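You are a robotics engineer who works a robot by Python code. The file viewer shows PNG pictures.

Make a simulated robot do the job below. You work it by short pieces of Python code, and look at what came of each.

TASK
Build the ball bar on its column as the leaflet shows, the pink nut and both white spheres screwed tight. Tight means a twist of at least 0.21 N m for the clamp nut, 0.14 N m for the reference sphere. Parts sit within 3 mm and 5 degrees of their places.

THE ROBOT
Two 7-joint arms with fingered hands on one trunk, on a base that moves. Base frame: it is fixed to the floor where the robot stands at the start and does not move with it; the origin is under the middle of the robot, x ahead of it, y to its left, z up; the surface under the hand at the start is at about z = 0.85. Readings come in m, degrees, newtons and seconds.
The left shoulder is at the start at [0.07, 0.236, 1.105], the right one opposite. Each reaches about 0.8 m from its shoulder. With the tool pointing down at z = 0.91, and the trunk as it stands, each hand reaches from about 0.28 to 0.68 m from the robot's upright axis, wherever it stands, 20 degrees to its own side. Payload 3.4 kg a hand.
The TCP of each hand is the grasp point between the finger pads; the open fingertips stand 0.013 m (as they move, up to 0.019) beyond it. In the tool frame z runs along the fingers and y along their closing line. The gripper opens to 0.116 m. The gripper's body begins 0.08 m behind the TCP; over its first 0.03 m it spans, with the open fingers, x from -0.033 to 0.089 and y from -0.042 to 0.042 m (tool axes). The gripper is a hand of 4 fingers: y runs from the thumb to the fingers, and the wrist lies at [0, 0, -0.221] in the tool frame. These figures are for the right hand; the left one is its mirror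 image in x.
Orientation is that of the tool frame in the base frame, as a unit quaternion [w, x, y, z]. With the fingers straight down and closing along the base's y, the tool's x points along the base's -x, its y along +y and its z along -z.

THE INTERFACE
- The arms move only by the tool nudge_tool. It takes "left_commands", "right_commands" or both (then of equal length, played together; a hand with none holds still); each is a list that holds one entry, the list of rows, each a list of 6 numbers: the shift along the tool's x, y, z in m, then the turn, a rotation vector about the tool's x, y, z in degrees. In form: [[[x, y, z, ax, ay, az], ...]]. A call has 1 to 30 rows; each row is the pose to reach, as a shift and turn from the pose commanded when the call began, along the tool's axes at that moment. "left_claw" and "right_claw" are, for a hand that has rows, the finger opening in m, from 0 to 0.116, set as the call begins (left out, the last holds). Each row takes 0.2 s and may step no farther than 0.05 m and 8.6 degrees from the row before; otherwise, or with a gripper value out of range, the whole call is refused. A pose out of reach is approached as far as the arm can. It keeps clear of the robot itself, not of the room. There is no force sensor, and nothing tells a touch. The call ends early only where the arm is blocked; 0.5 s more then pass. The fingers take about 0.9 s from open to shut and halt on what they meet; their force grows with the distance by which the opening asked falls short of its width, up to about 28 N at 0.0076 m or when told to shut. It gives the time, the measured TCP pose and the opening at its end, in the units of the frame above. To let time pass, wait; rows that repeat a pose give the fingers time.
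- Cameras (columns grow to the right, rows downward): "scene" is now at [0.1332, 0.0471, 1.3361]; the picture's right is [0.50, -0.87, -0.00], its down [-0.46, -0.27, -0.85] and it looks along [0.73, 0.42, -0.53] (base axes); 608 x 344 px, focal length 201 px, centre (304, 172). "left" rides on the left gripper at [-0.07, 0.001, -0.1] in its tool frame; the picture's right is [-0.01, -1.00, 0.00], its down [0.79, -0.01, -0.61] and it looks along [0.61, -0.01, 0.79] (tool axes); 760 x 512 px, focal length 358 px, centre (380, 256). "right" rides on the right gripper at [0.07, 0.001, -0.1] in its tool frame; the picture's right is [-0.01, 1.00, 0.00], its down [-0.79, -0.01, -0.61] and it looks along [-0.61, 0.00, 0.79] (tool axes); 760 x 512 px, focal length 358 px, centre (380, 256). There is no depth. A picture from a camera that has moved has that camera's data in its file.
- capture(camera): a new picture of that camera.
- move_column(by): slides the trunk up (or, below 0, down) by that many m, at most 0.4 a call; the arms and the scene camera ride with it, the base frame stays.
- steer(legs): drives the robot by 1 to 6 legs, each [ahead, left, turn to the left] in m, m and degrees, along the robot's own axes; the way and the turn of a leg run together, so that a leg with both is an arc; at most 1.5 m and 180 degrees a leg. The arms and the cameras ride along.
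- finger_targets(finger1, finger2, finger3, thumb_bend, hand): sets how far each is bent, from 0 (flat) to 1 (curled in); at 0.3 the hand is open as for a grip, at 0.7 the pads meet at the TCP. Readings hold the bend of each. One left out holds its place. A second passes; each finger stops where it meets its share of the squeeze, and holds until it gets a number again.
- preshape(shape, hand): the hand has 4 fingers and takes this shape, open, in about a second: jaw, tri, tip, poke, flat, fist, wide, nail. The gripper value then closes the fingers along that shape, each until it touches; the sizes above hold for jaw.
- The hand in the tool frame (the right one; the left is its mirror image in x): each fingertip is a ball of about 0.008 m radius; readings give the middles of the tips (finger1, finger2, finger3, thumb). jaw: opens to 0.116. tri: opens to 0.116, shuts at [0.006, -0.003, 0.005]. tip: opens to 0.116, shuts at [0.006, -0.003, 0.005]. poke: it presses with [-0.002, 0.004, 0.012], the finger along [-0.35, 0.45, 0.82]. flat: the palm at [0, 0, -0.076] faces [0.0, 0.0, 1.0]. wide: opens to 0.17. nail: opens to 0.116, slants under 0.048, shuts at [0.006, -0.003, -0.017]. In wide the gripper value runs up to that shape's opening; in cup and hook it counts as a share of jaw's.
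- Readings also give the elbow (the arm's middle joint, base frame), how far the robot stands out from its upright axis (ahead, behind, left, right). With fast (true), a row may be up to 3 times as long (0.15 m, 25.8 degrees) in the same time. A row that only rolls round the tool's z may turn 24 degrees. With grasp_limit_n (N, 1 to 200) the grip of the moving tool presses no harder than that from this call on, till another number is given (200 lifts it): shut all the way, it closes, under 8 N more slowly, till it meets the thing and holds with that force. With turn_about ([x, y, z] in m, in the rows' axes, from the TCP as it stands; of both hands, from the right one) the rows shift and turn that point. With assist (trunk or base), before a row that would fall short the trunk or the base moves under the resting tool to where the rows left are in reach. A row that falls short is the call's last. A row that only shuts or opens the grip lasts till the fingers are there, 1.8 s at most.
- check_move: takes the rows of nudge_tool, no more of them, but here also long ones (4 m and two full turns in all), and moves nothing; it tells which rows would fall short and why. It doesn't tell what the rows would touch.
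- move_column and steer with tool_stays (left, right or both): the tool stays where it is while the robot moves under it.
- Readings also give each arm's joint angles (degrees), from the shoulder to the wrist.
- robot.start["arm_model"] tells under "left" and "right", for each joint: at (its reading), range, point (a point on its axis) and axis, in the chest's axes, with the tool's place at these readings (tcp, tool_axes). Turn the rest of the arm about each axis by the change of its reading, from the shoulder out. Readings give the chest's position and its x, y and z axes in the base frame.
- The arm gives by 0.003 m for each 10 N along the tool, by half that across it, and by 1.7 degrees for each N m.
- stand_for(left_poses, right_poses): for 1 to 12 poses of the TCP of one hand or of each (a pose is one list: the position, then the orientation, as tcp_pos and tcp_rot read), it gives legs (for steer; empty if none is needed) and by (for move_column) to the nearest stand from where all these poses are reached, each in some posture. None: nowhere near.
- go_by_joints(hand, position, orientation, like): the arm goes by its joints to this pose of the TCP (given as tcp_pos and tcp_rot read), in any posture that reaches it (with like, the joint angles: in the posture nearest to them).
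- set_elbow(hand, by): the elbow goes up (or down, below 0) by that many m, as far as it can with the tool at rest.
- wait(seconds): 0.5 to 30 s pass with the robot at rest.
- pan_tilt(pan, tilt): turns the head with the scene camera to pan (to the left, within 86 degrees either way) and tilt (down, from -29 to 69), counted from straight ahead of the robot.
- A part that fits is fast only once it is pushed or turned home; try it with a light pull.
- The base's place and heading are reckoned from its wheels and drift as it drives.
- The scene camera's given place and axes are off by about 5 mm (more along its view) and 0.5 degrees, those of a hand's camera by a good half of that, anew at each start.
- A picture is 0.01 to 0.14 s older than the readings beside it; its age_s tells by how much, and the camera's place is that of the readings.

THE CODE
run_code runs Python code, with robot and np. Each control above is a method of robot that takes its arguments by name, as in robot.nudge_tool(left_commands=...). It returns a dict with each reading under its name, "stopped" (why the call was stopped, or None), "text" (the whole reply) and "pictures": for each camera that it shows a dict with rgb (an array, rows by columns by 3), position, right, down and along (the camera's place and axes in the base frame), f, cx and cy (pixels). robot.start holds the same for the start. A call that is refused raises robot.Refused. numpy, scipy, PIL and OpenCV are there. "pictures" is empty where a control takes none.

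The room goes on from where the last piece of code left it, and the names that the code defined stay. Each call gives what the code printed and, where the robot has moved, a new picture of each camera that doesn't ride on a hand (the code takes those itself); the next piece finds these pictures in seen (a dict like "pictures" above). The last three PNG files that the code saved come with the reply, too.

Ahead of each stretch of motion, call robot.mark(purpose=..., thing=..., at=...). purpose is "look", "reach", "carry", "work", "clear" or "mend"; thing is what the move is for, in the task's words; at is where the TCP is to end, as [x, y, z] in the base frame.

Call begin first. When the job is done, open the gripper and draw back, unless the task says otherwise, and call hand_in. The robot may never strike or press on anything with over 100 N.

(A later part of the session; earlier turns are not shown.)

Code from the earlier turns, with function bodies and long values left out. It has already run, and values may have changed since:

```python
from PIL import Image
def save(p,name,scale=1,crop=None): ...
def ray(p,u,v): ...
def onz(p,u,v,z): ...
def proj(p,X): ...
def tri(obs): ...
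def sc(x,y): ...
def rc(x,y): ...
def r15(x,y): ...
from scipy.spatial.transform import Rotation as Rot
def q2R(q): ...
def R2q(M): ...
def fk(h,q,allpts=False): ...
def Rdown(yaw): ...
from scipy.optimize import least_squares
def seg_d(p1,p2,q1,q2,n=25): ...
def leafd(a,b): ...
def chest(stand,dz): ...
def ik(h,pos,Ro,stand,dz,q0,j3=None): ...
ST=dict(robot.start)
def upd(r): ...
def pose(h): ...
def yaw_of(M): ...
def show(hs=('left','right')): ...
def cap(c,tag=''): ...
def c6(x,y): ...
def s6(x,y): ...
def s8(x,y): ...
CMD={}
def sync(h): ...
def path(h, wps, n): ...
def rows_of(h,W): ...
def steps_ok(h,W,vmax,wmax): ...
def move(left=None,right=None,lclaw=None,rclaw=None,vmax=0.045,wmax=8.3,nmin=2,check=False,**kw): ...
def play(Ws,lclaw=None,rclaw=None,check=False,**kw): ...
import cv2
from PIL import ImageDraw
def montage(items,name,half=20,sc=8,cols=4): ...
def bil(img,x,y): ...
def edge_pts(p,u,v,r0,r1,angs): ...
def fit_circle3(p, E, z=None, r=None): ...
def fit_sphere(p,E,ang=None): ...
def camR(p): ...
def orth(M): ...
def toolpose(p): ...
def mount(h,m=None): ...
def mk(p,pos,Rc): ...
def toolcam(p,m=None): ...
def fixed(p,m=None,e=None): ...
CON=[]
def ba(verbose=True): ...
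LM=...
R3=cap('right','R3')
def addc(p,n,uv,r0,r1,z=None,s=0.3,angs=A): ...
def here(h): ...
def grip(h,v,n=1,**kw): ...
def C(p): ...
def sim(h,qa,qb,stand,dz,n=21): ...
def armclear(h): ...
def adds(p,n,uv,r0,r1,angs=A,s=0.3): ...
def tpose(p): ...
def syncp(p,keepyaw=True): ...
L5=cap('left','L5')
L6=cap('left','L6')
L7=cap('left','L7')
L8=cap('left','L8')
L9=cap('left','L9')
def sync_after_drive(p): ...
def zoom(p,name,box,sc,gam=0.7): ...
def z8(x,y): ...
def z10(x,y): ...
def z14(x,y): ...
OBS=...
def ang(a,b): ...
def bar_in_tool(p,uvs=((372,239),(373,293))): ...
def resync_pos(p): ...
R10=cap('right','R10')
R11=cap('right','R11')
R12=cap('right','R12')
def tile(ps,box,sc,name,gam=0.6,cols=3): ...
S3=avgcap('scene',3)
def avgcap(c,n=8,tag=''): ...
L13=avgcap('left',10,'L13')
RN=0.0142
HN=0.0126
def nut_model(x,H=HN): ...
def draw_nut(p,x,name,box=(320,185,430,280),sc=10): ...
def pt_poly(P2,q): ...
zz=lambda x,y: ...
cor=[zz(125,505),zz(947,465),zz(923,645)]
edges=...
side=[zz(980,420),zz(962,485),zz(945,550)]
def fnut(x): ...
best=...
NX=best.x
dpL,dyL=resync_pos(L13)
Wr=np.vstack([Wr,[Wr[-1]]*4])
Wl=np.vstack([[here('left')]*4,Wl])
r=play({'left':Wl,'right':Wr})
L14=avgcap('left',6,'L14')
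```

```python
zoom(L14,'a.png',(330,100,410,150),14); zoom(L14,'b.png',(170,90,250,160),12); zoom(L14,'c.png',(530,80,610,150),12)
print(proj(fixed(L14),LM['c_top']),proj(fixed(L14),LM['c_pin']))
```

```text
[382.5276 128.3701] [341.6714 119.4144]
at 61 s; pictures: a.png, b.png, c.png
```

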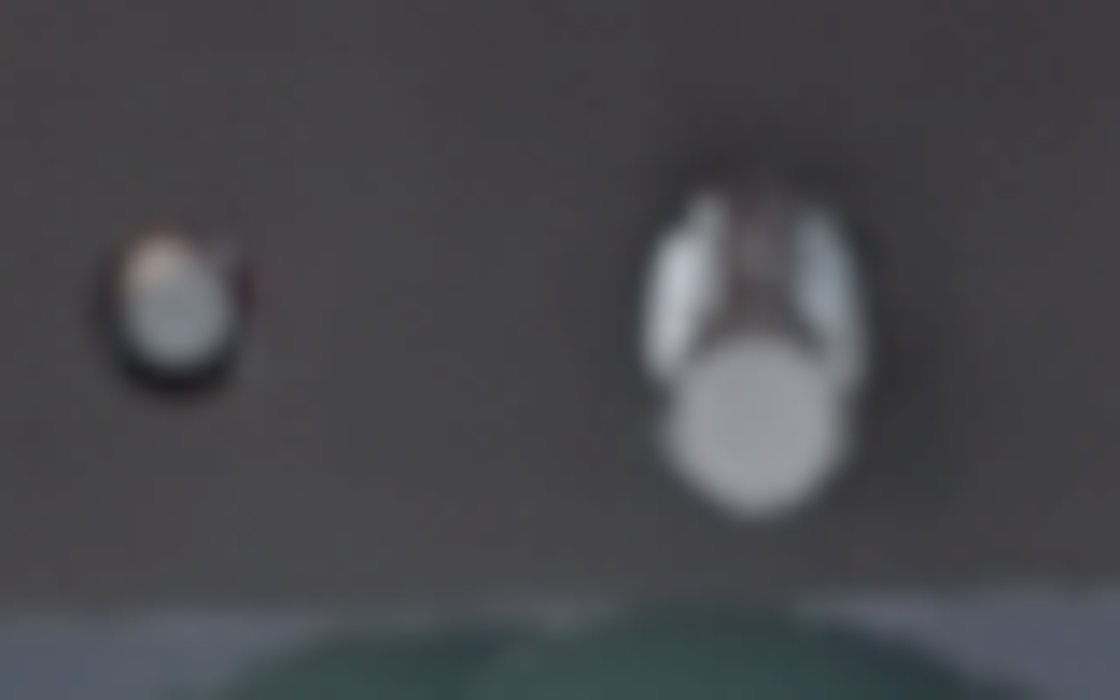

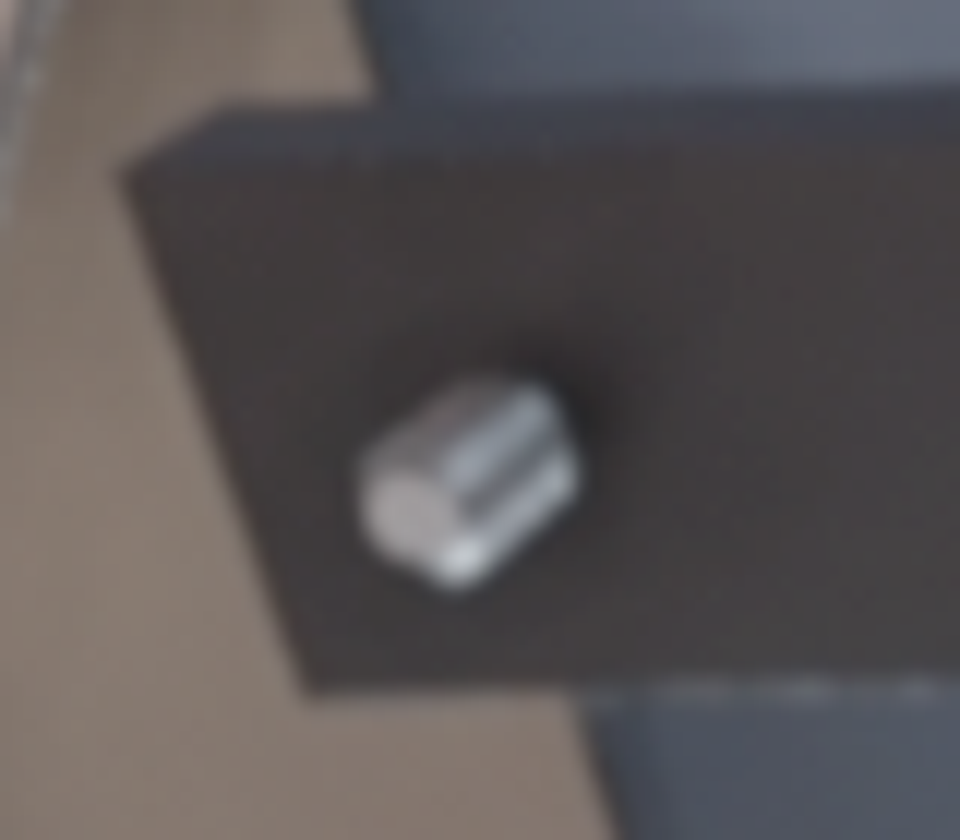

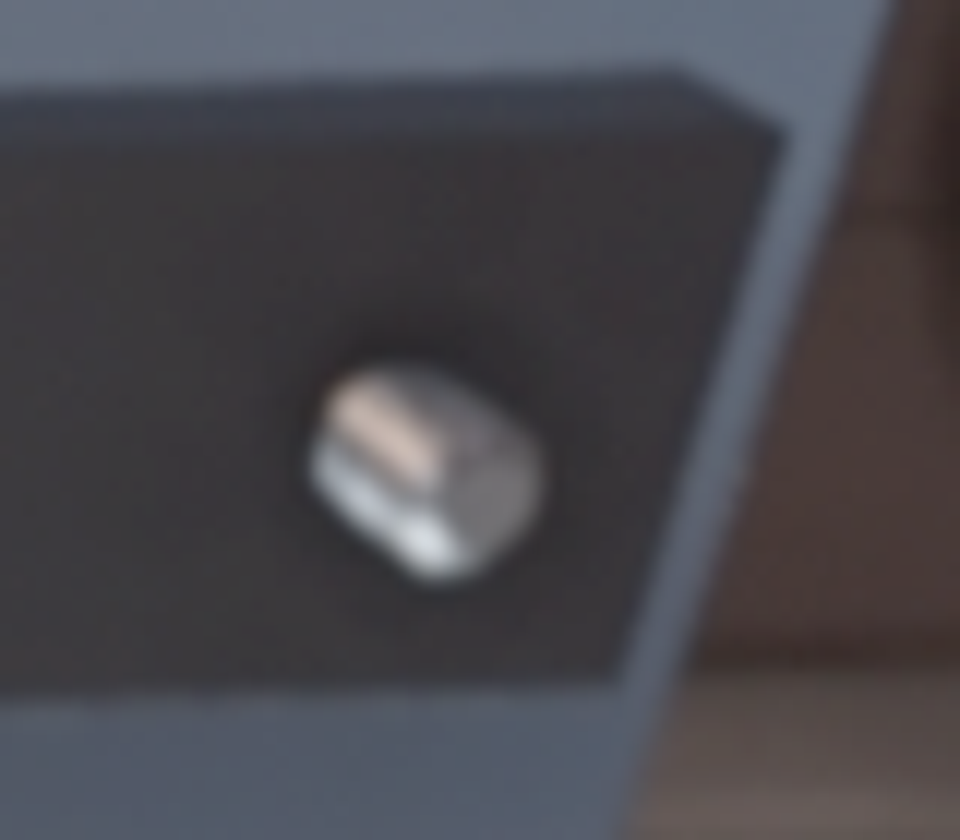

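```python
for k in list(LM):
    if k.startswith('c_k'): del LM[k]
LM.update(c_b1=(0.52,0.66,0.96),c_b2=(0.546,0.66,0.96),c_b3=(0.51,0.89,0.96),c_b4=(0.535,0.89,0.96),c_e1=(0.533,0.678,0.972),c_e2=(0.523,0.878,0.972))
OBS+=[(L14,'c_top',330+756/14,100+424/14,0.3),(L14,'c_pin',330+178/14,100+312/14,0.6),(R12,'c_top',280+372/4,100+698/4,0.4),(R11,'c_top',280+370/4,100+671/4,0.4),(R10,'c_top',300+294/4,150+336/4,0.6),
      (R12,'c_pin',280+378/4,100+778/4,0.8),
      (L14,'c_b1',170+120/12,90+178/12,0.5),(L14,'c_b2',170+305/12,90+700/12,0.5),(L14,'c_b3',530+792/12,80+130/12,0.5),(L14,'c_b4',530+620/12,80+683/12,0.5),
      (R12,'c_b1',280+291/4,100+1298/4,0.5),(R12,'c_b2',280+490/4,100+1297/4,0.5),
      (L14,'c_e1',170+412/12,90+520/12,0.5),(R12,'c_e1',280+390/4,100+1322/4,0.7),(L14,'c_e2',530+492/12,80+505/12,0.5)]
CON.append(lambda lm:[(lm['c_b1'][2]-lm[k][2])/0.0002 for k in('c_b2','c_b3','c_b4')]+[(lm['c_e1'][2]-lm['c_e2'][2])/0.0002,(np.linalg.norm(lm['c_e1']-lm['c_e2'])-0.2)/0.0001])
ba('c_')
print(ang('c_e2','c_e1'),(LM['c_e1']+LM['c_e2'])/2,ang('c_b3','c_b1'),L14['e'],tpose(L14))
```

```text
cost 103.6 dof 98
right [-3.82  3.84  1.21  0.2   0.   -0.02] +- [0.3  0.3  0.36 0.08 0.11 0.12]
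left [ 5.07 -1.21  2.3  -0.5  -0.2  -0.83] +- [0.35 0.26 0.46 0.09 0.08 0.12]
c_A [0.5401 0.796  0.9511] [0.35 0.35 0.86]
c_B [0.5138 0.7945 0.9511] [0.36 0.39 0.86]
c_C [0.543  0.7452 0.9511] [0.38 0.5  0.86]
c_D [0.5157 0.744  0.9511] [0.39 0.54 0.86]
c_b1 [0.5207 0.6639 0.9622] [0.41 0.65 0.63]
c_b2 [0.5461 0.6648 0.9622] [0.44 0.66 0.63]
c_b3 [0.5094 0.8913 0.9622] [0.43 0.6  0.66]
c_b4 [0.5343 0.8927 0.9622] [0.49 0.6  0.66]
c_base [0.5279 0.7779 0.9511] [0.26 0.35 0.86]
c_e1 [0.5328 0.6784 0.9727] [0.41 0.43 0.51]
c_e2 [0.5228 0.8781 0.9727] [0.43 0.43 0.53]
c_pin [0.5291 0.754  0.9594] [0.29 0.36 0.63]
c_top [0.5279 0.7779 0.9767] [0.24 0.34 0.57]
 big ('R2', 't_peg') [0.7554 2.2424]
 big ('tip', array([0.019 , 0.0204, 0.0047])) [2.6253 0.917 ]
(np.float64(92.87809935846167), np.float64(0.20001467734455863)) [0.5278 0.7783 0.9727] (np.float64(92.84164814059065), np.float64(0.2277105393958634)) [-0.3271 -0.2139 -0.3784 -0.0046  0.0155 -0.0036] (array([0.528 , 0.7772, 1.0724]), array([[ 1.    , -0.002 ,  0.0016],
       [-0.002 , -1.    , -0.0032],
       [ 0.0016,  0.0032, -1.    ]]))
at 61 s; pictures: none, as the robot has not moved
```

```python
dpL,dyL=resync_pos(L14); CMD['left']['p']=CMD['left']['p']+dpL
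STUD=LM['c_top'].copy()
r=move(left=[(STUD[0]-0.0005,STUD[1],0.9945,176)],vmax=0.02); show(['left'])
robot.mark(purpose='mend',thing='pink nut',at=[float(STUD[0]),float(STUD[1]),0.9945])
r=upd(robot.finger_targets(finger1=0.72,finger2=0.72,finger3=0.72,thumb_bend=0.72,hand='left')); print(ST['left_fingertips'],ST['left_bend'],ST['left_shape'],ST['left_finger_gap'])
L15=avgcap('left',8,'L15'); save(L15,'l.png',2); draw_nut(L15,NX,'a.png'); print(tpose(L15))
```

```text
offset left [ 0.3648 -0.2372  2.3841] -0.11470623701231375 [ 0.0016 -0.0032 -1.    ]
left [0.5293 0.7767 0.9929] yaw 176.0 z [ 0.002  -0.0001 -1.    ] gap 0.0002 q [82.5, -3.1, -109.8, 68.9, -90.5, 69.1, 159.8] elb [0.4198, 1.0423, 1.3239]
base [0.0769, 0.8496, -0.3] chest [0.0817, 0.8492, 1.369] t 62.9
[[-0.0188, 0.0063, 0.0034], [0.0191, 0.0055, 0.0021], [0.0188, -0.0058, 0.0029], [-0.017, -0.0058, 0.0036]] [0.71, 0.72, 0.71, 0.71] fingers 0.0002
(array([0.5289, 0.7779, 0.992 ]), array([[ 0.9976, -0.0698,  0.0016],
       [-0.0698, -0.9976, -0.0001],
       [ 0.0016, -0.    , -1.    ]]))
at 64 s; pictures: scene, l.png, a.png
```

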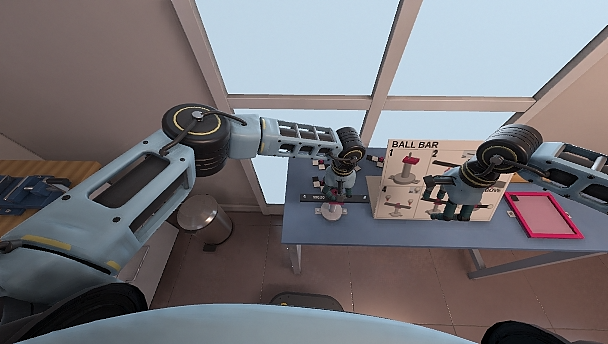

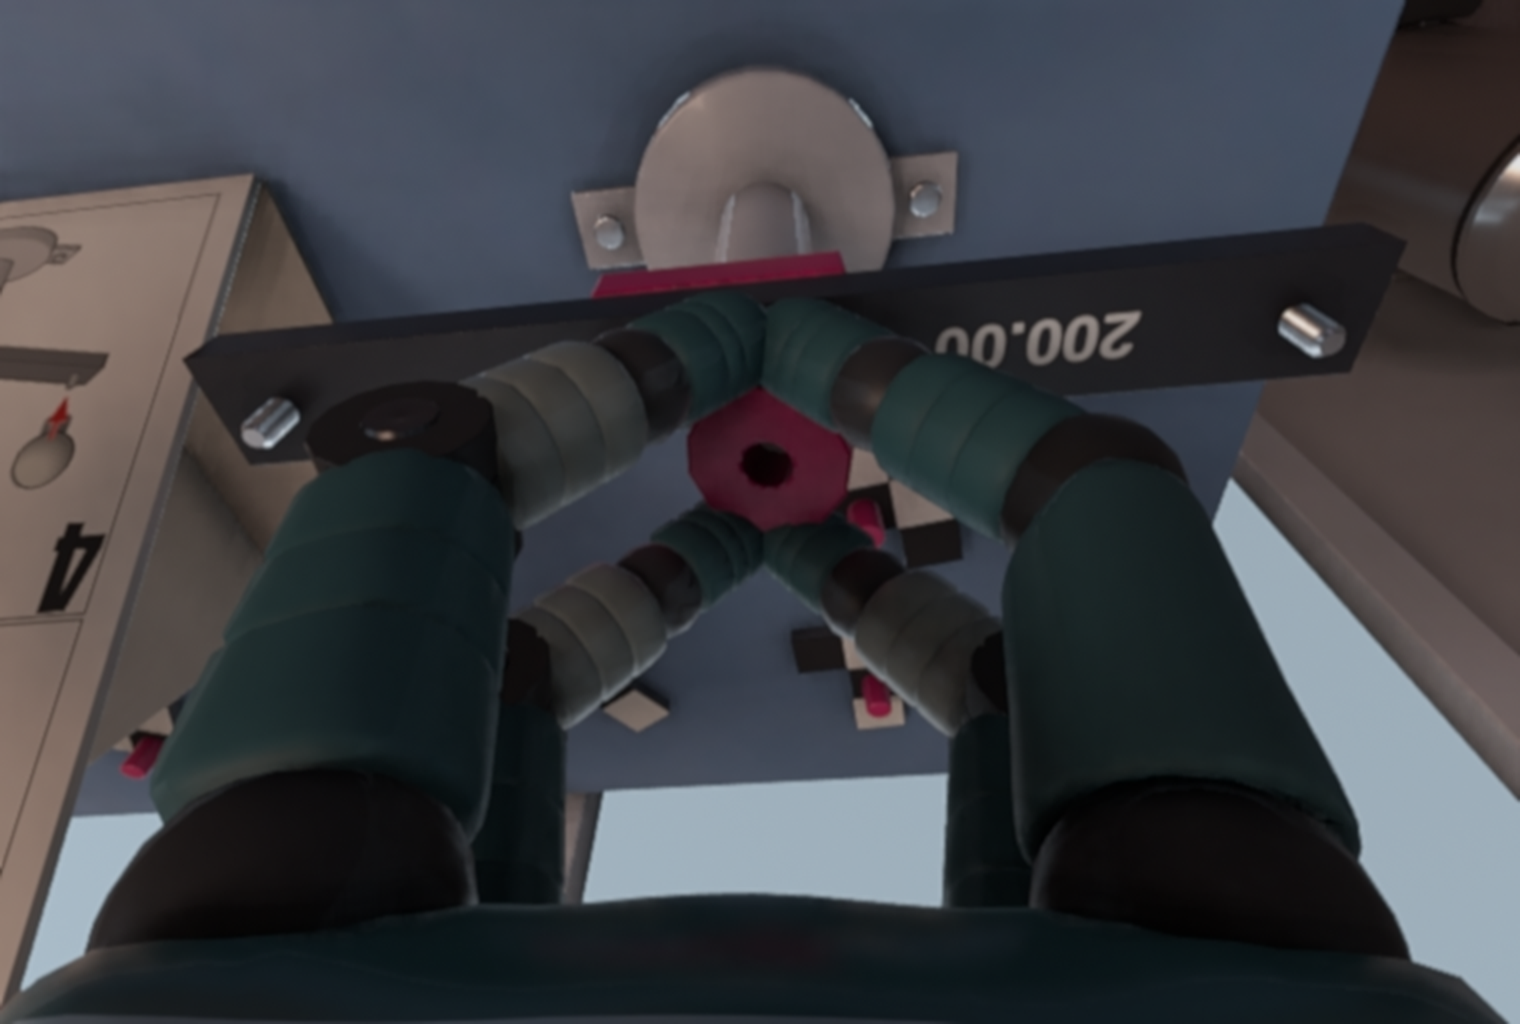

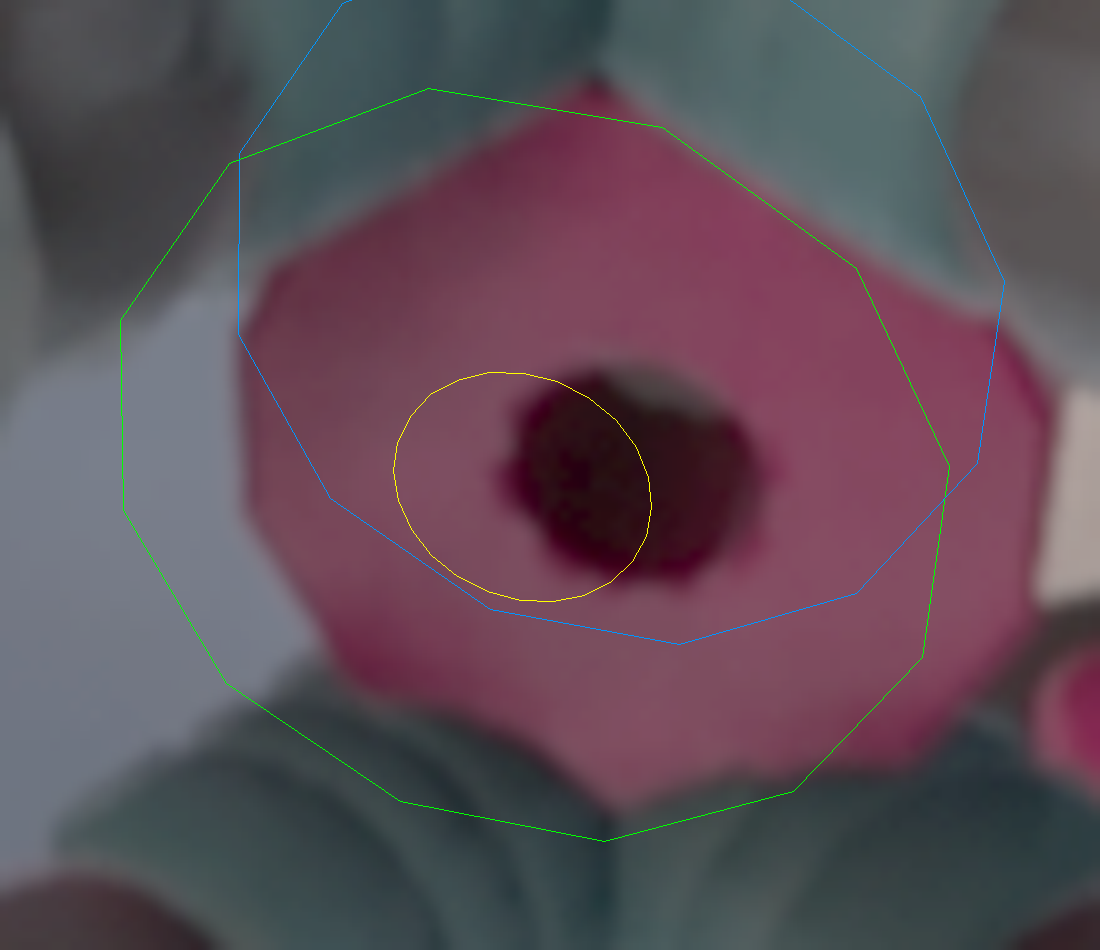

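```python
def fit_nut(p,cor,edges,side,hole,x0,lens=None):
    t=toolcam(p)
    def f(x):
        top,bot,Rn=nut_model(x); T=np.array([proj(t,X) for X in top]);B=np.array([proj(t,X) for X in bot])
        res=[]
        for c in cor: res+=list((T[np.argmin(np.linalg.norm(T-c,axis=1))]-c)/0.6)
        res+=[pt_poly(T,e)/0.5 for e in edges]
        hull=cv2.convexHull(np.vstack([T,B]).astype(np.float32))[:,0]
        res+=[pt_poly(hull.astype(float),e)/0.6 for e in side]
        res+=list((proj(t,x[:3]/1000)-hole)/0.7)+[x[0]/0.7,x[4]/3]
        return np.array(res)
    s=least_squares(f,x0,jac=lambda x:np.array([(f(x+0.02*e)-f(x-0.02*e))/0.04 for e in np.eye(6)]).T)
    print(np.round(s.x,1),round(2*s.cost,1),np.round(np.sqrt(np.diag(np.linalg.inv(s.jac.T@s.jac))),1)); return s.x
for rx in (0,12):
    NX2=fit_nut(L15,[zz(238,335),zz(250,515),zz(1060,400),zz(1037,612)],[zz(243,420),zz(285,575),zz(325,640),zz(1049,500),zz(1030,355),zz(985,680),zz(945,728),zz(255,298)],[],zz(637,472),np.array([0.5,-1.4,-1,rx,0,17.]))
draw_nut(L15,NX2,'a.png')
zoom(L15,'b.png',(80,150,180,240),10); zoom(L15,'c.png',(620,100,720,200),10)
```

```text
[ 1.3 -1.2  0.9 12.4  4.4 12.8] 14.2 [0.3 0.1 0.5 1.1 1.6 0.8]
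[ 1.3 -1.2  0.9 12.4  4.4 12.8] 14.2 [0.3 0.1 0.5 1.1 1.6 0.8]
at 64 s; pictures: a.png, b.png, c.png
```

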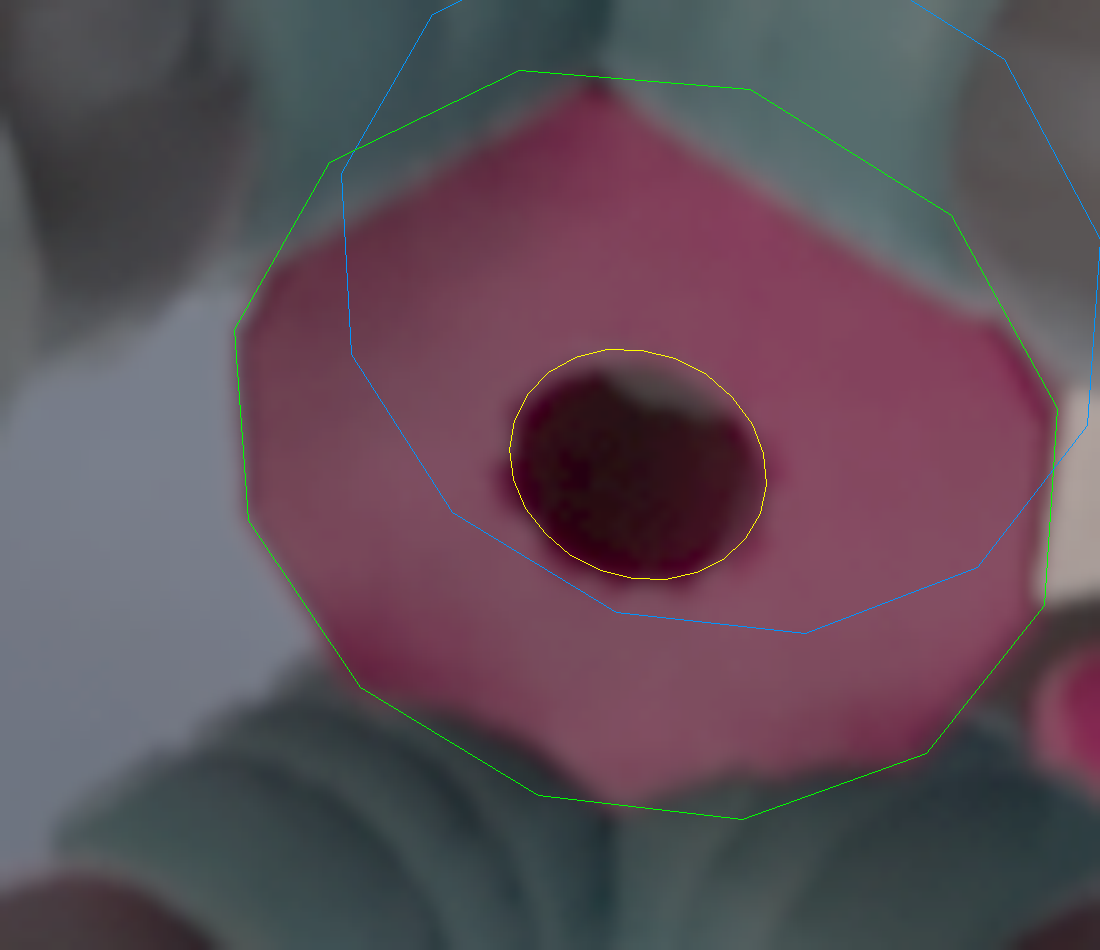

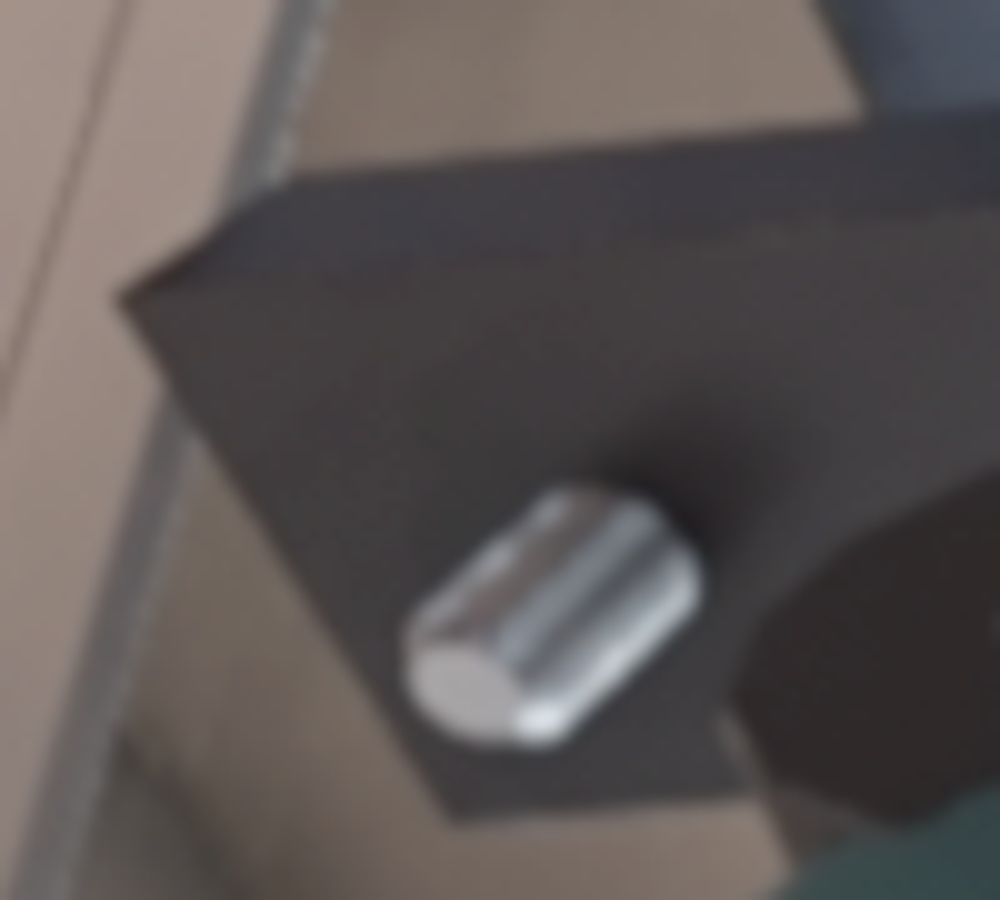

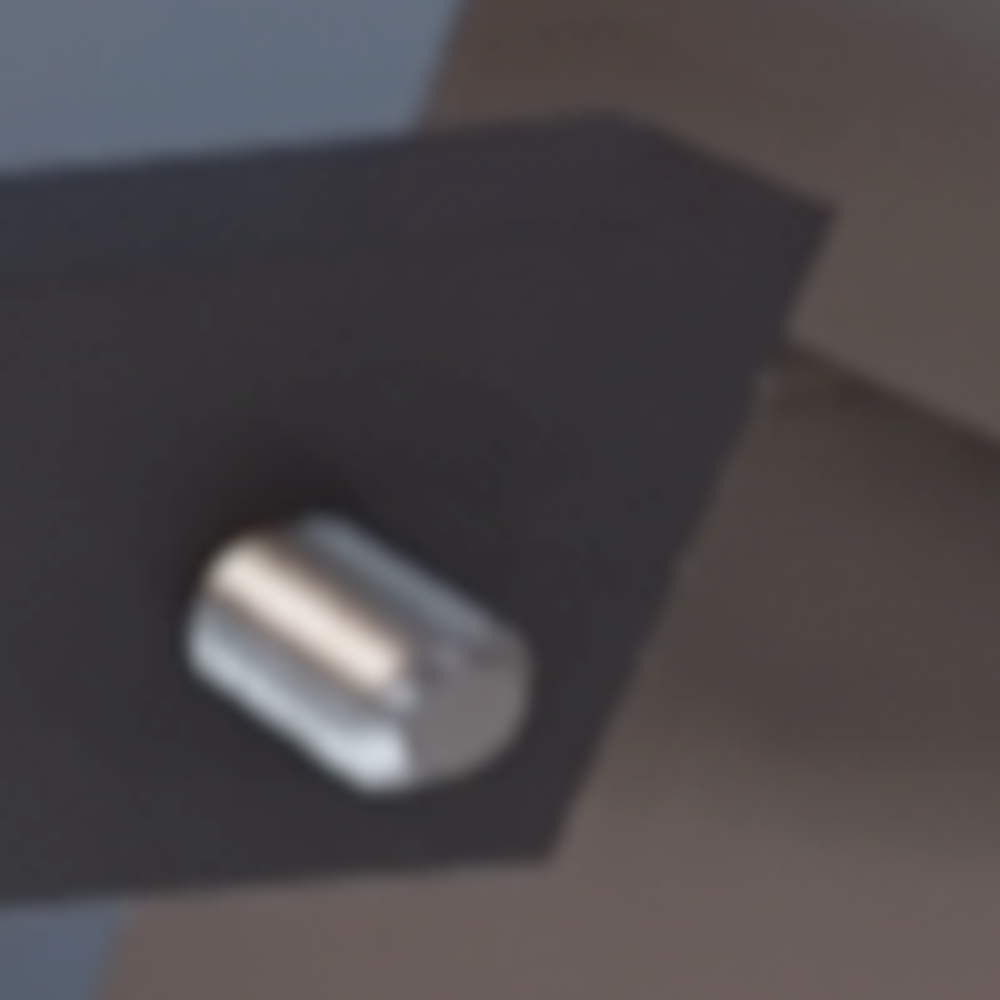

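```python
OBS+=[(L15,'c_b1',80+115/10,150+298/10,0.6),(L15,'c_b2',80+452/10,150+826/10,0.5),(L15,'c_b3',620+838/10,100+207/10,0.5),(L15,'c_b4',620+551/10,100+858/10,0.5),(L15,'c_e1',80+467/10,150+692/10,0.5),(L15,'c_e2',620+470/10,100+722/10,0.5)]
ba('c_t'); print(L15['e'],tpose(L15)[0]); STUD=LM['c_top'].copy()
# nut size from the picture where it lay flat
c5=C(L5); uv=proj(c5,LM['t_nut']); E=edge_pts(L5,*uv,30,50,np.arange(-10,191,4))
X=np.array([onz(c5,u,v,LM['t_nut'][2])[:2]-LM['t_nut'][:2] for u,v in E]); rr=np.linalg.norm(X,axis=1); print('radius mm',np.percentile(rr*1000,[5,25,50,75,95]),rr.mean())
c3=C(R3); uv=proj(c3,LM['t_nut']); E=edge_pts(R3,*uv,38,60,np.arange(-40,100,4))
X=np.array([onz(c3,u,v,LM['t_nut'][2])[:2]-LM['t_nut'][:2] for u,v in E]); rr=np.linalg.norm(X,axis=1); print('radius mm',np.percentile(rr*1000,[5,25,50,75,95]),rr.mean())
for RN in (0.014,0.0141,0.0142):
    x=fit_nut(L15,[zz(238,335),zz(250,515),zz(1060,400),zz(1037,612)],[zz(243,420),zz(285,575),zz(325,640),zz(1049,500),zz(1030,355),zz(985,680),zz(945,728),zz(255,298)],[],zz(637,472),np.array([0.5,-1.4,-1,12,4,13.]))
    top,bot,Rn=nut_model(x); print(RN,'bottom',bot.mean(0))
```

```text
cost 108.8 dof 110
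right [-3.9   3.79  1.32  0.22  0.02 -0.03] +- [0.3  0.3  0.35 0.08 0.11 0.11]
left [ 4.98 -1.23  2.03 -0.49 -0.21 -0.83] +- [0.33 0.26 0.43 0.09 0.08 0.12]
c_top [0.5279 0.7779 0.9765] [0.23 0.3  0.52]
 big ('R2', 't_peg') [0.7938 2.2488]
 big ('tip', array([0.019 , 0.0204, 0.0047])) [2.7926 0.7466]
[ 0.0972 -0.1696  0.5183 -0.0031 -0.0018 -0.0167] [0.529  0.7778 0.9925]
radius mm [13.207  13.7641 13.8739 14.0127 15.8674] 0.014072663470227202
radius mm [13.4494 13.5248 13.5801 13.6893 13.8498] 0.013626203140343313
[ 0.4 -1.2 -0.4 11.9  4.6 13.1] 10.5 [0.3 0.1 0.5 1.1 1.5 0.7]
0.014 bottom [ 0.0014 -0.0038  0.0119]
[ 0.8 -1.2  0.1 12.1  4.5 12.9] 11.7 [0.3 0.1 0.5 1.1 1.6 0.7]
0.0141 bottom [ 0.0018 -0.0038  0.0124]
[ 1.2 -1.2  0.7 12.3  4.4 12.8] 13.6 [0.3 0.1 0.5 1.2 1.5 0.8]
0.0142 bottom [ 0.0021 -0.0039  0.0129]
at 64 s; pictures: none, as the robot has not moved
```

```python
RN=0.014
NX=np.array([0.3,-1.2,-0.5,11.5,4.6,13.1]); top,bot,Rn=nut_model(NX); BT=bot.mean(0)
def playP(h,poses,claw=None,check=False,**kw):
    c=CMD[h]
    rows=[[float(x) for x in [*(c['R'].T@(p-c['p'])),*np.degrees(Rot.from_matrix(c['R'].T@Rt).as_rotvec())]] for p,Rt in poses]
    args={h+'_commands':[rows]}
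    if check:
        r=robot.check_move(**args); print(r['text'].split('\n')[0]); return r
    if claw is not None: args[h+'_claw']=claw
    r=upd(robot.nudge_tool(**args,**kw))
    p,Rt=poses[-1]; y=yaw_of(Rt); y0=c['yaw']
    ys=np.unwrap([y0]+[yaw_of(q[1]) for q in poses],period=360)
    CMD[h]=dict(p=np.array(p),R=Rt,yaw=float(ys[-1])); return r
def nutpose(B,yaw,k=1.0):
    Rt=Rdown(yaw)@Rot.from_rotvec(k*Rot.from_matrix(Rn.T).as_rotvec()).as_matrix()
    return np.array(B)-Rt@BT,Rt
tp,Rt=tpose(L15); CMD['left']['p']=tp.copy()
B0=tp+Rt@BT; print('nut bottom now',B0,'stud',STUD)
B1=STUD+[0,0,0.002]
poses=[nutpose(B0+(B1-B0)*s,176-4*s,s) for s in (0.15,0.45,0.8,1.0)]
playP('left',poses+[nutpose(STUD,172-8*k) for k in range(1,26)],check=True)
robot.mark(purpose='carry',thing='pink nut',at=[float(x) for x in nutpose(STUD-[0,0,0.002],172)[0]])
r=playP('left',poses); show(['left']); print(ST['left_fingertips'])
L16=avgcap('left',8,'L16'); save(L16,'l.png',2); draw_nut(L16,NX,'a.png')
tp,Rt=tpose(L16); print('bottom-stud mm',(tp+Rt@BT-STUD)*1000,'nut axis',Rt@Rn[:,2])
c=fixed(L16); montage([(L16,*proj(c,LM[n])) for n in('c_b1','c_b2','c_b3','c_b4','c_e1','c_e2')],'b.png',25,8,3)
```

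```text
nut bottom now [0.5306 0.7814 0.9807] stud [0.5279 0.7779 0.9765]
left hand would fall short: row 27, 28, 29 (row 27: joint 5, 7 at its end (1 is at the shoulder); short by 0.002 m and 135.0 degrees; another posture of the arm reaches the last pose; with assist the robot looks for a place from which the rows are in reach)
left [0.527  0.7775 0.991 ] yaw 171.8 z [-0.1003 -0.1866 -0.9773] gap 0.0002 q [78.8, 4.3, -105.0, 71.1, -85.8, 63.6, 147.9] elb [0.4157, 1.0799, 1.3073]
base [0.0769, 0.8496, -0.3] chest [0.084, 0.8513, 1.3694] t 65.7
[[-0.0193, 0.0027, 0.0023], [0.0188, 0.0036, 0.0031], [0.0188, -0.0073, 0.0033], [-0.017, -0.0058, 0.0036]]
bottom-stud mm [0.2512 1.4863 1.7883] nut axis [ 0.0042 -0.0014 -1.    ]
at 66 s; pictures: scene, l.png, a.png, b.png
```

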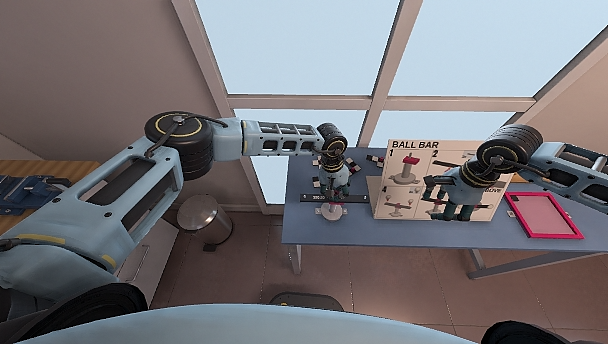

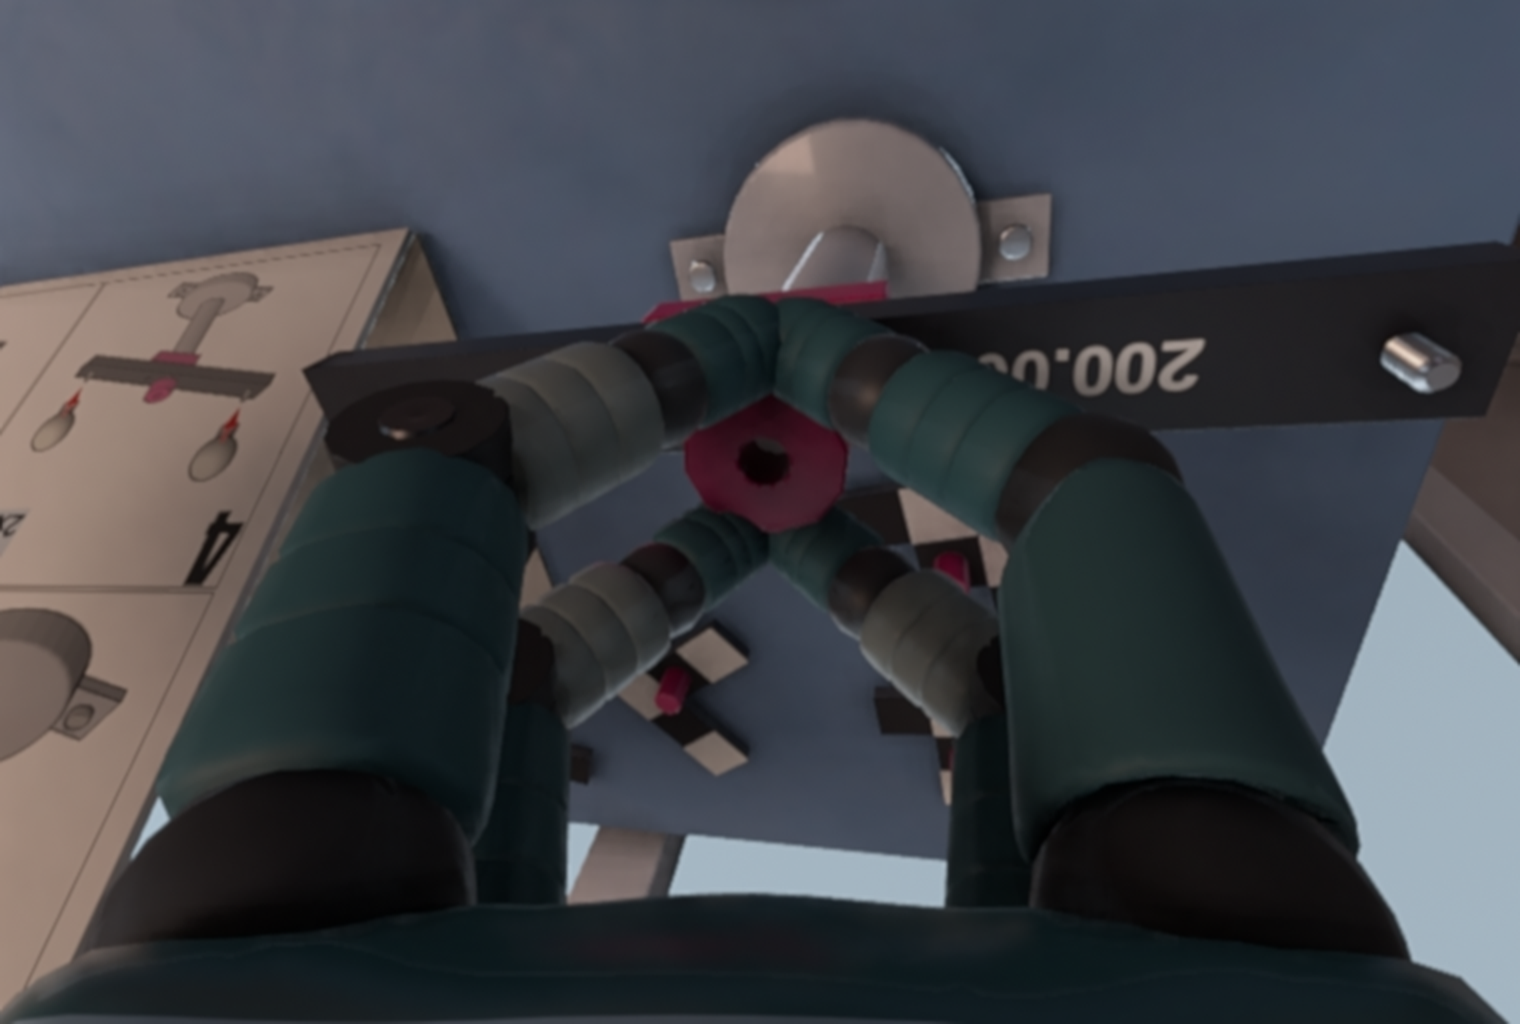

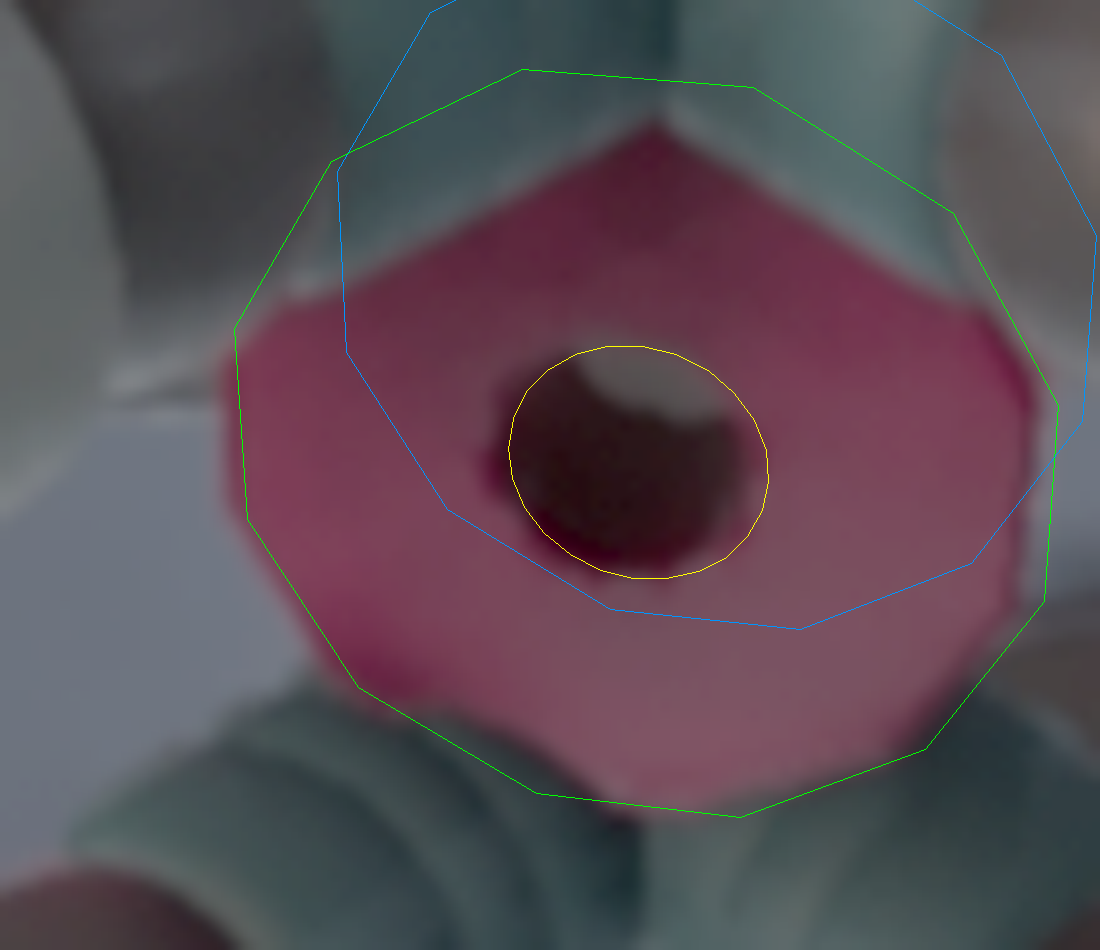

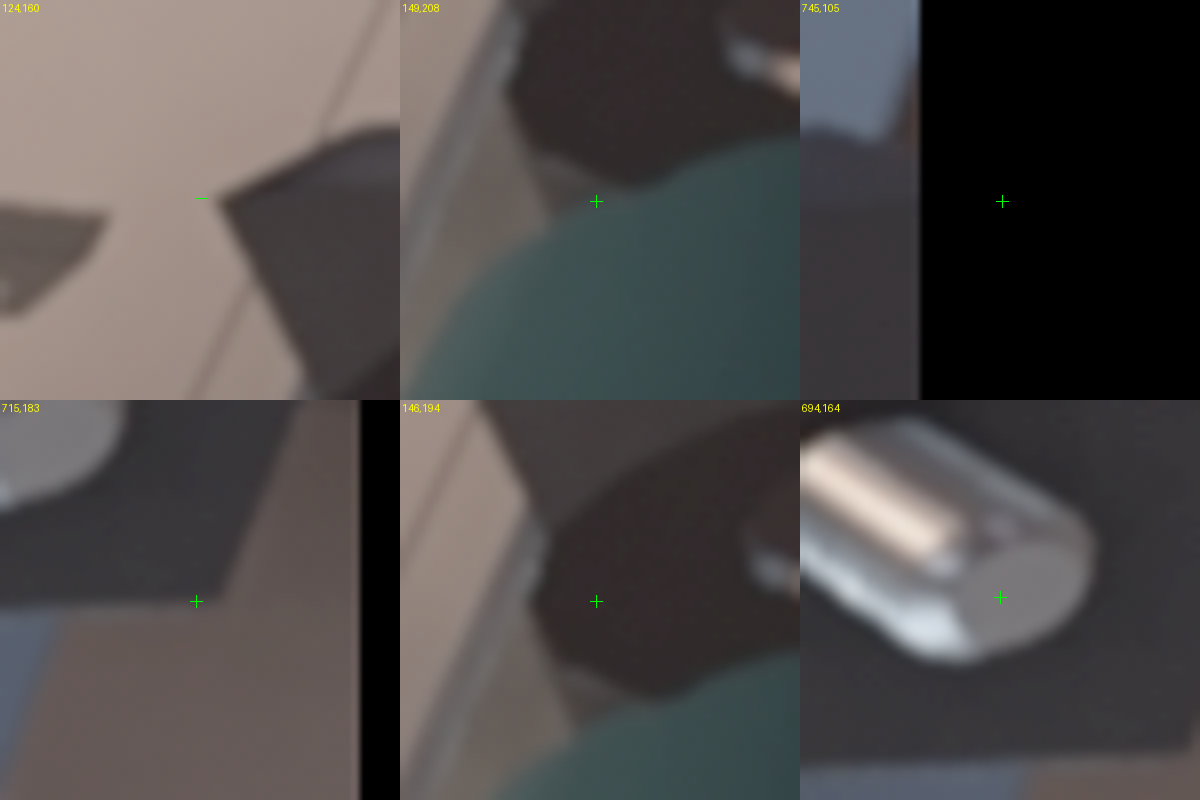

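```python
OBS+=[(L16,'c_b1',124+215/8,160+202/8,0.6),(L16,'c_b4',715+220/8,183+199/8,0.5),(L16,'c_e2',694+222/8,164+197/8,0.5)]
ba('c_t'); STUD=LM['c_top'].copy(); tp,Rt=tpose(L16); print(L16['e'],tp)
def fit_nut2(p,cor,edges,hole,lens,x0):
    t=toolcam(p); aa=np.radians(np.arange(0,360,10))
    def f(x):
        top,bot,Rn=nut_model(x,x[6]/1000); T=np.array([proj(t,X) for X in top])
        Hb=np.array([proj(t,x[:3]/1000+Rn@[0.0043*np.cos(q),0.0043*np.sin(q),x[6]/1000]) for q in aa])
        res=[]
        for c in cor: res+=list((T[np.argmin(np.linalg.norm(T-c,axis=1))]-c)/0.8)
        res+=[pt_poly(T,e)/0.5 for e in edges]+[pt_poly(Hb,e)/0.7 for e in lens]
        res+=list((proj(t,x[:3]/1000)-hole)/0.7)+[(x[0]+3*np.radians(x[4]))/0.4,(x[6]-12.4)/0.5]
        return np.array(res)
    s=least_squares(f,x0,jac=lambda x:np.array([(f(x+0.02*e)-f(x-0.02*e))/0.04 for e in np.eye(7)]).T)
    print(np.round(s.x,1),round(2*s.cost,1),np.round(np.sqrt(np.diag(np.linalg.inv(s.jac.T@s.jac))),1)); return s.x
x=fit_nut2(L16,[zz(228,505),zz(1037,395),zz(1016,600)],[zz(220,380),zz(222,440),zz(268,575),zz(310,645),zz(1028,490),zz(1005,340),zz(970,660),zz(930,710),zz(250,322),zz(700,812)],zz(618,457),[zz(582,372),zz(612,400),zz(652,414),zz(692,424),zz(728,416)],np.array([0.,-0.6,-1,11,7,13.,12.4]))
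NX=x[:6];HN=x[6]/1000; top,bot,Rn=nut_model(NX,HN); BT=bot.mean(0); draw_nut(L16,NX,'a.png')
print('bottom-stud mm',(tp+Rt@BT-STUD)*1000,'nut axis',Rt@Rn[:,2],'stud px',(proj(C(L16),STUD)-[320,185])*10)
```

```text
cost 111.9 dof 116
right [-3.91  3.78  1.35  0.23  0.03 -0.04] +- [0.3  0.3  0.35 0.08 0.11 0.11]
left [ 5.02 -1.19  2.05 -0.48 -0.21 -0.82] +- [0.31 0.25 0.42 0.08 0.08 0.12]
c_top [0.5279 0.778  0.9766] [0.23 0.28 0.51]
 big ('R2', 't_peg') [0.7789 2.2486]
 big ('tip', array([0.019 , 0.0204, 0.0047])) [2.8396 0.7756]
[-0.0479 -0.4759  0.037  -0.0135  0.0008 -0.0271] [0.5275 0.7777 0.9907]
[ 0.9 -0.6  0.6  9.9  6.6 14.  11.8] 41.3 [0.3 0.1 0.4 0.9 1.1 0.8 0.4]
bottom-stud mm [ 0.9837 -0.3485  1.5488] nut axis [ 0.0344 -0.0328 -0.9989] stud px [694.0312 268.9209]
at 66 s; pictures: a.png
```

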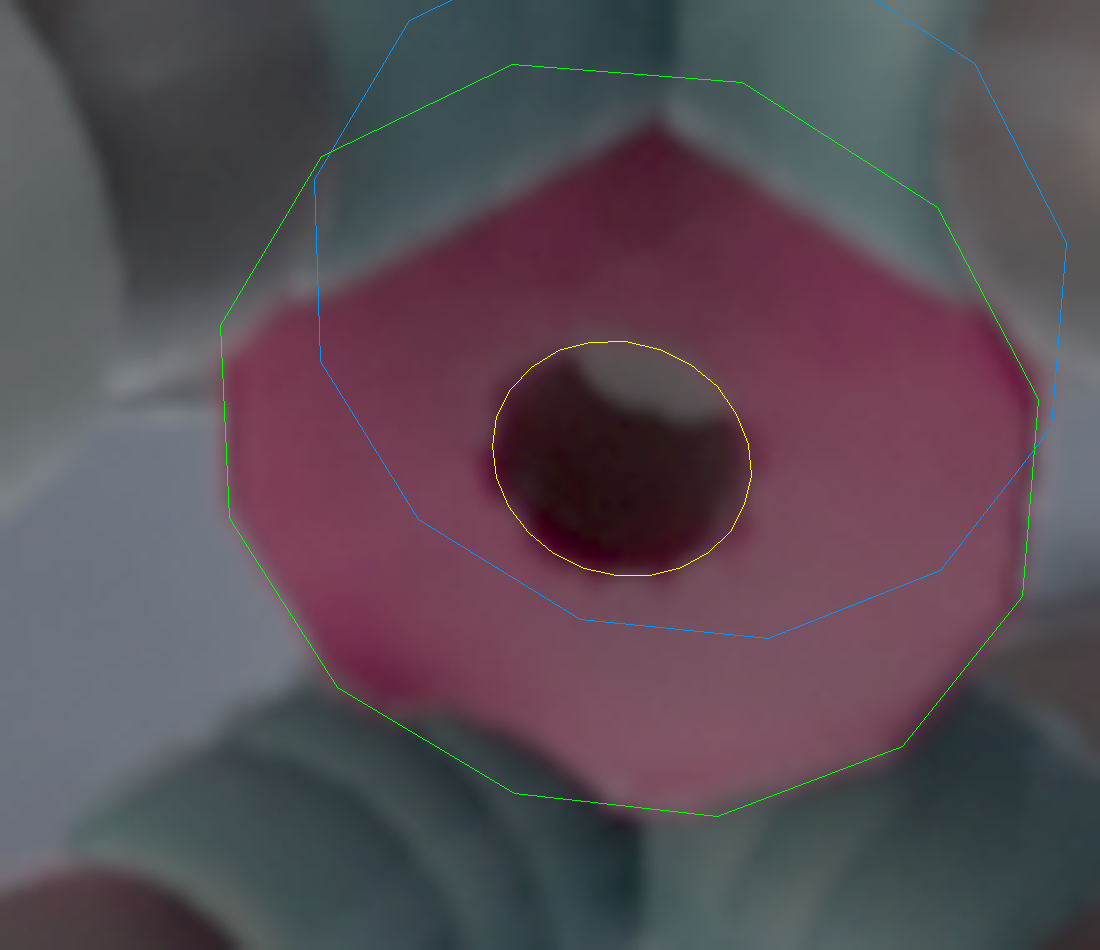

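```python
c=CMD['left']; p0=c['p'].copy(); R0=c['R'].copy()
r=playP('left',[(p0+[-0.0006,0.0003,-0.001],R0),(p0+[-0.0006,0.0003,-0.0035],R0),(p0+[-0.0006,0.0003,-0.006],R0)]); show(['left']); print(ST['left_fingertips'])
L17=avgcap('left',8,'L17'); draw_nut(L17,NX,'a.png'); save(L17,'l.png',1.5)
tp2,Rt2=tpose(L17); print((tp2-tp)*1000,'stud px',(proj(C(L17),STUD)-[320,185])*10)
```

```text
left [0.5248 0.775  0.9889] yaw 171.7 z [-0.1007 -0.1904 -0.9765] gap 0.0002 q [78.3, 4.0, -105.1, 70.6, -85.9, 63.1, 147.7] elb [0.4157, 1.079, 1.3072]
base [0.0768, 0.8496, -0.3] chest [0.0815, 0.8504, 1.3701] t 66.8
[[-0.0186, 0.0045, 0.0047], [0.0194, 0.0068, 0.0043], [0.0194, -0.0022, 0.0012], [-0.0173, -0.0066, 0.0064]]
[-2.1433 -1.3645 -2.3808] stud px [725.2659 352.1172]
at 67 s; pictures: scene, a.png, l.png
```

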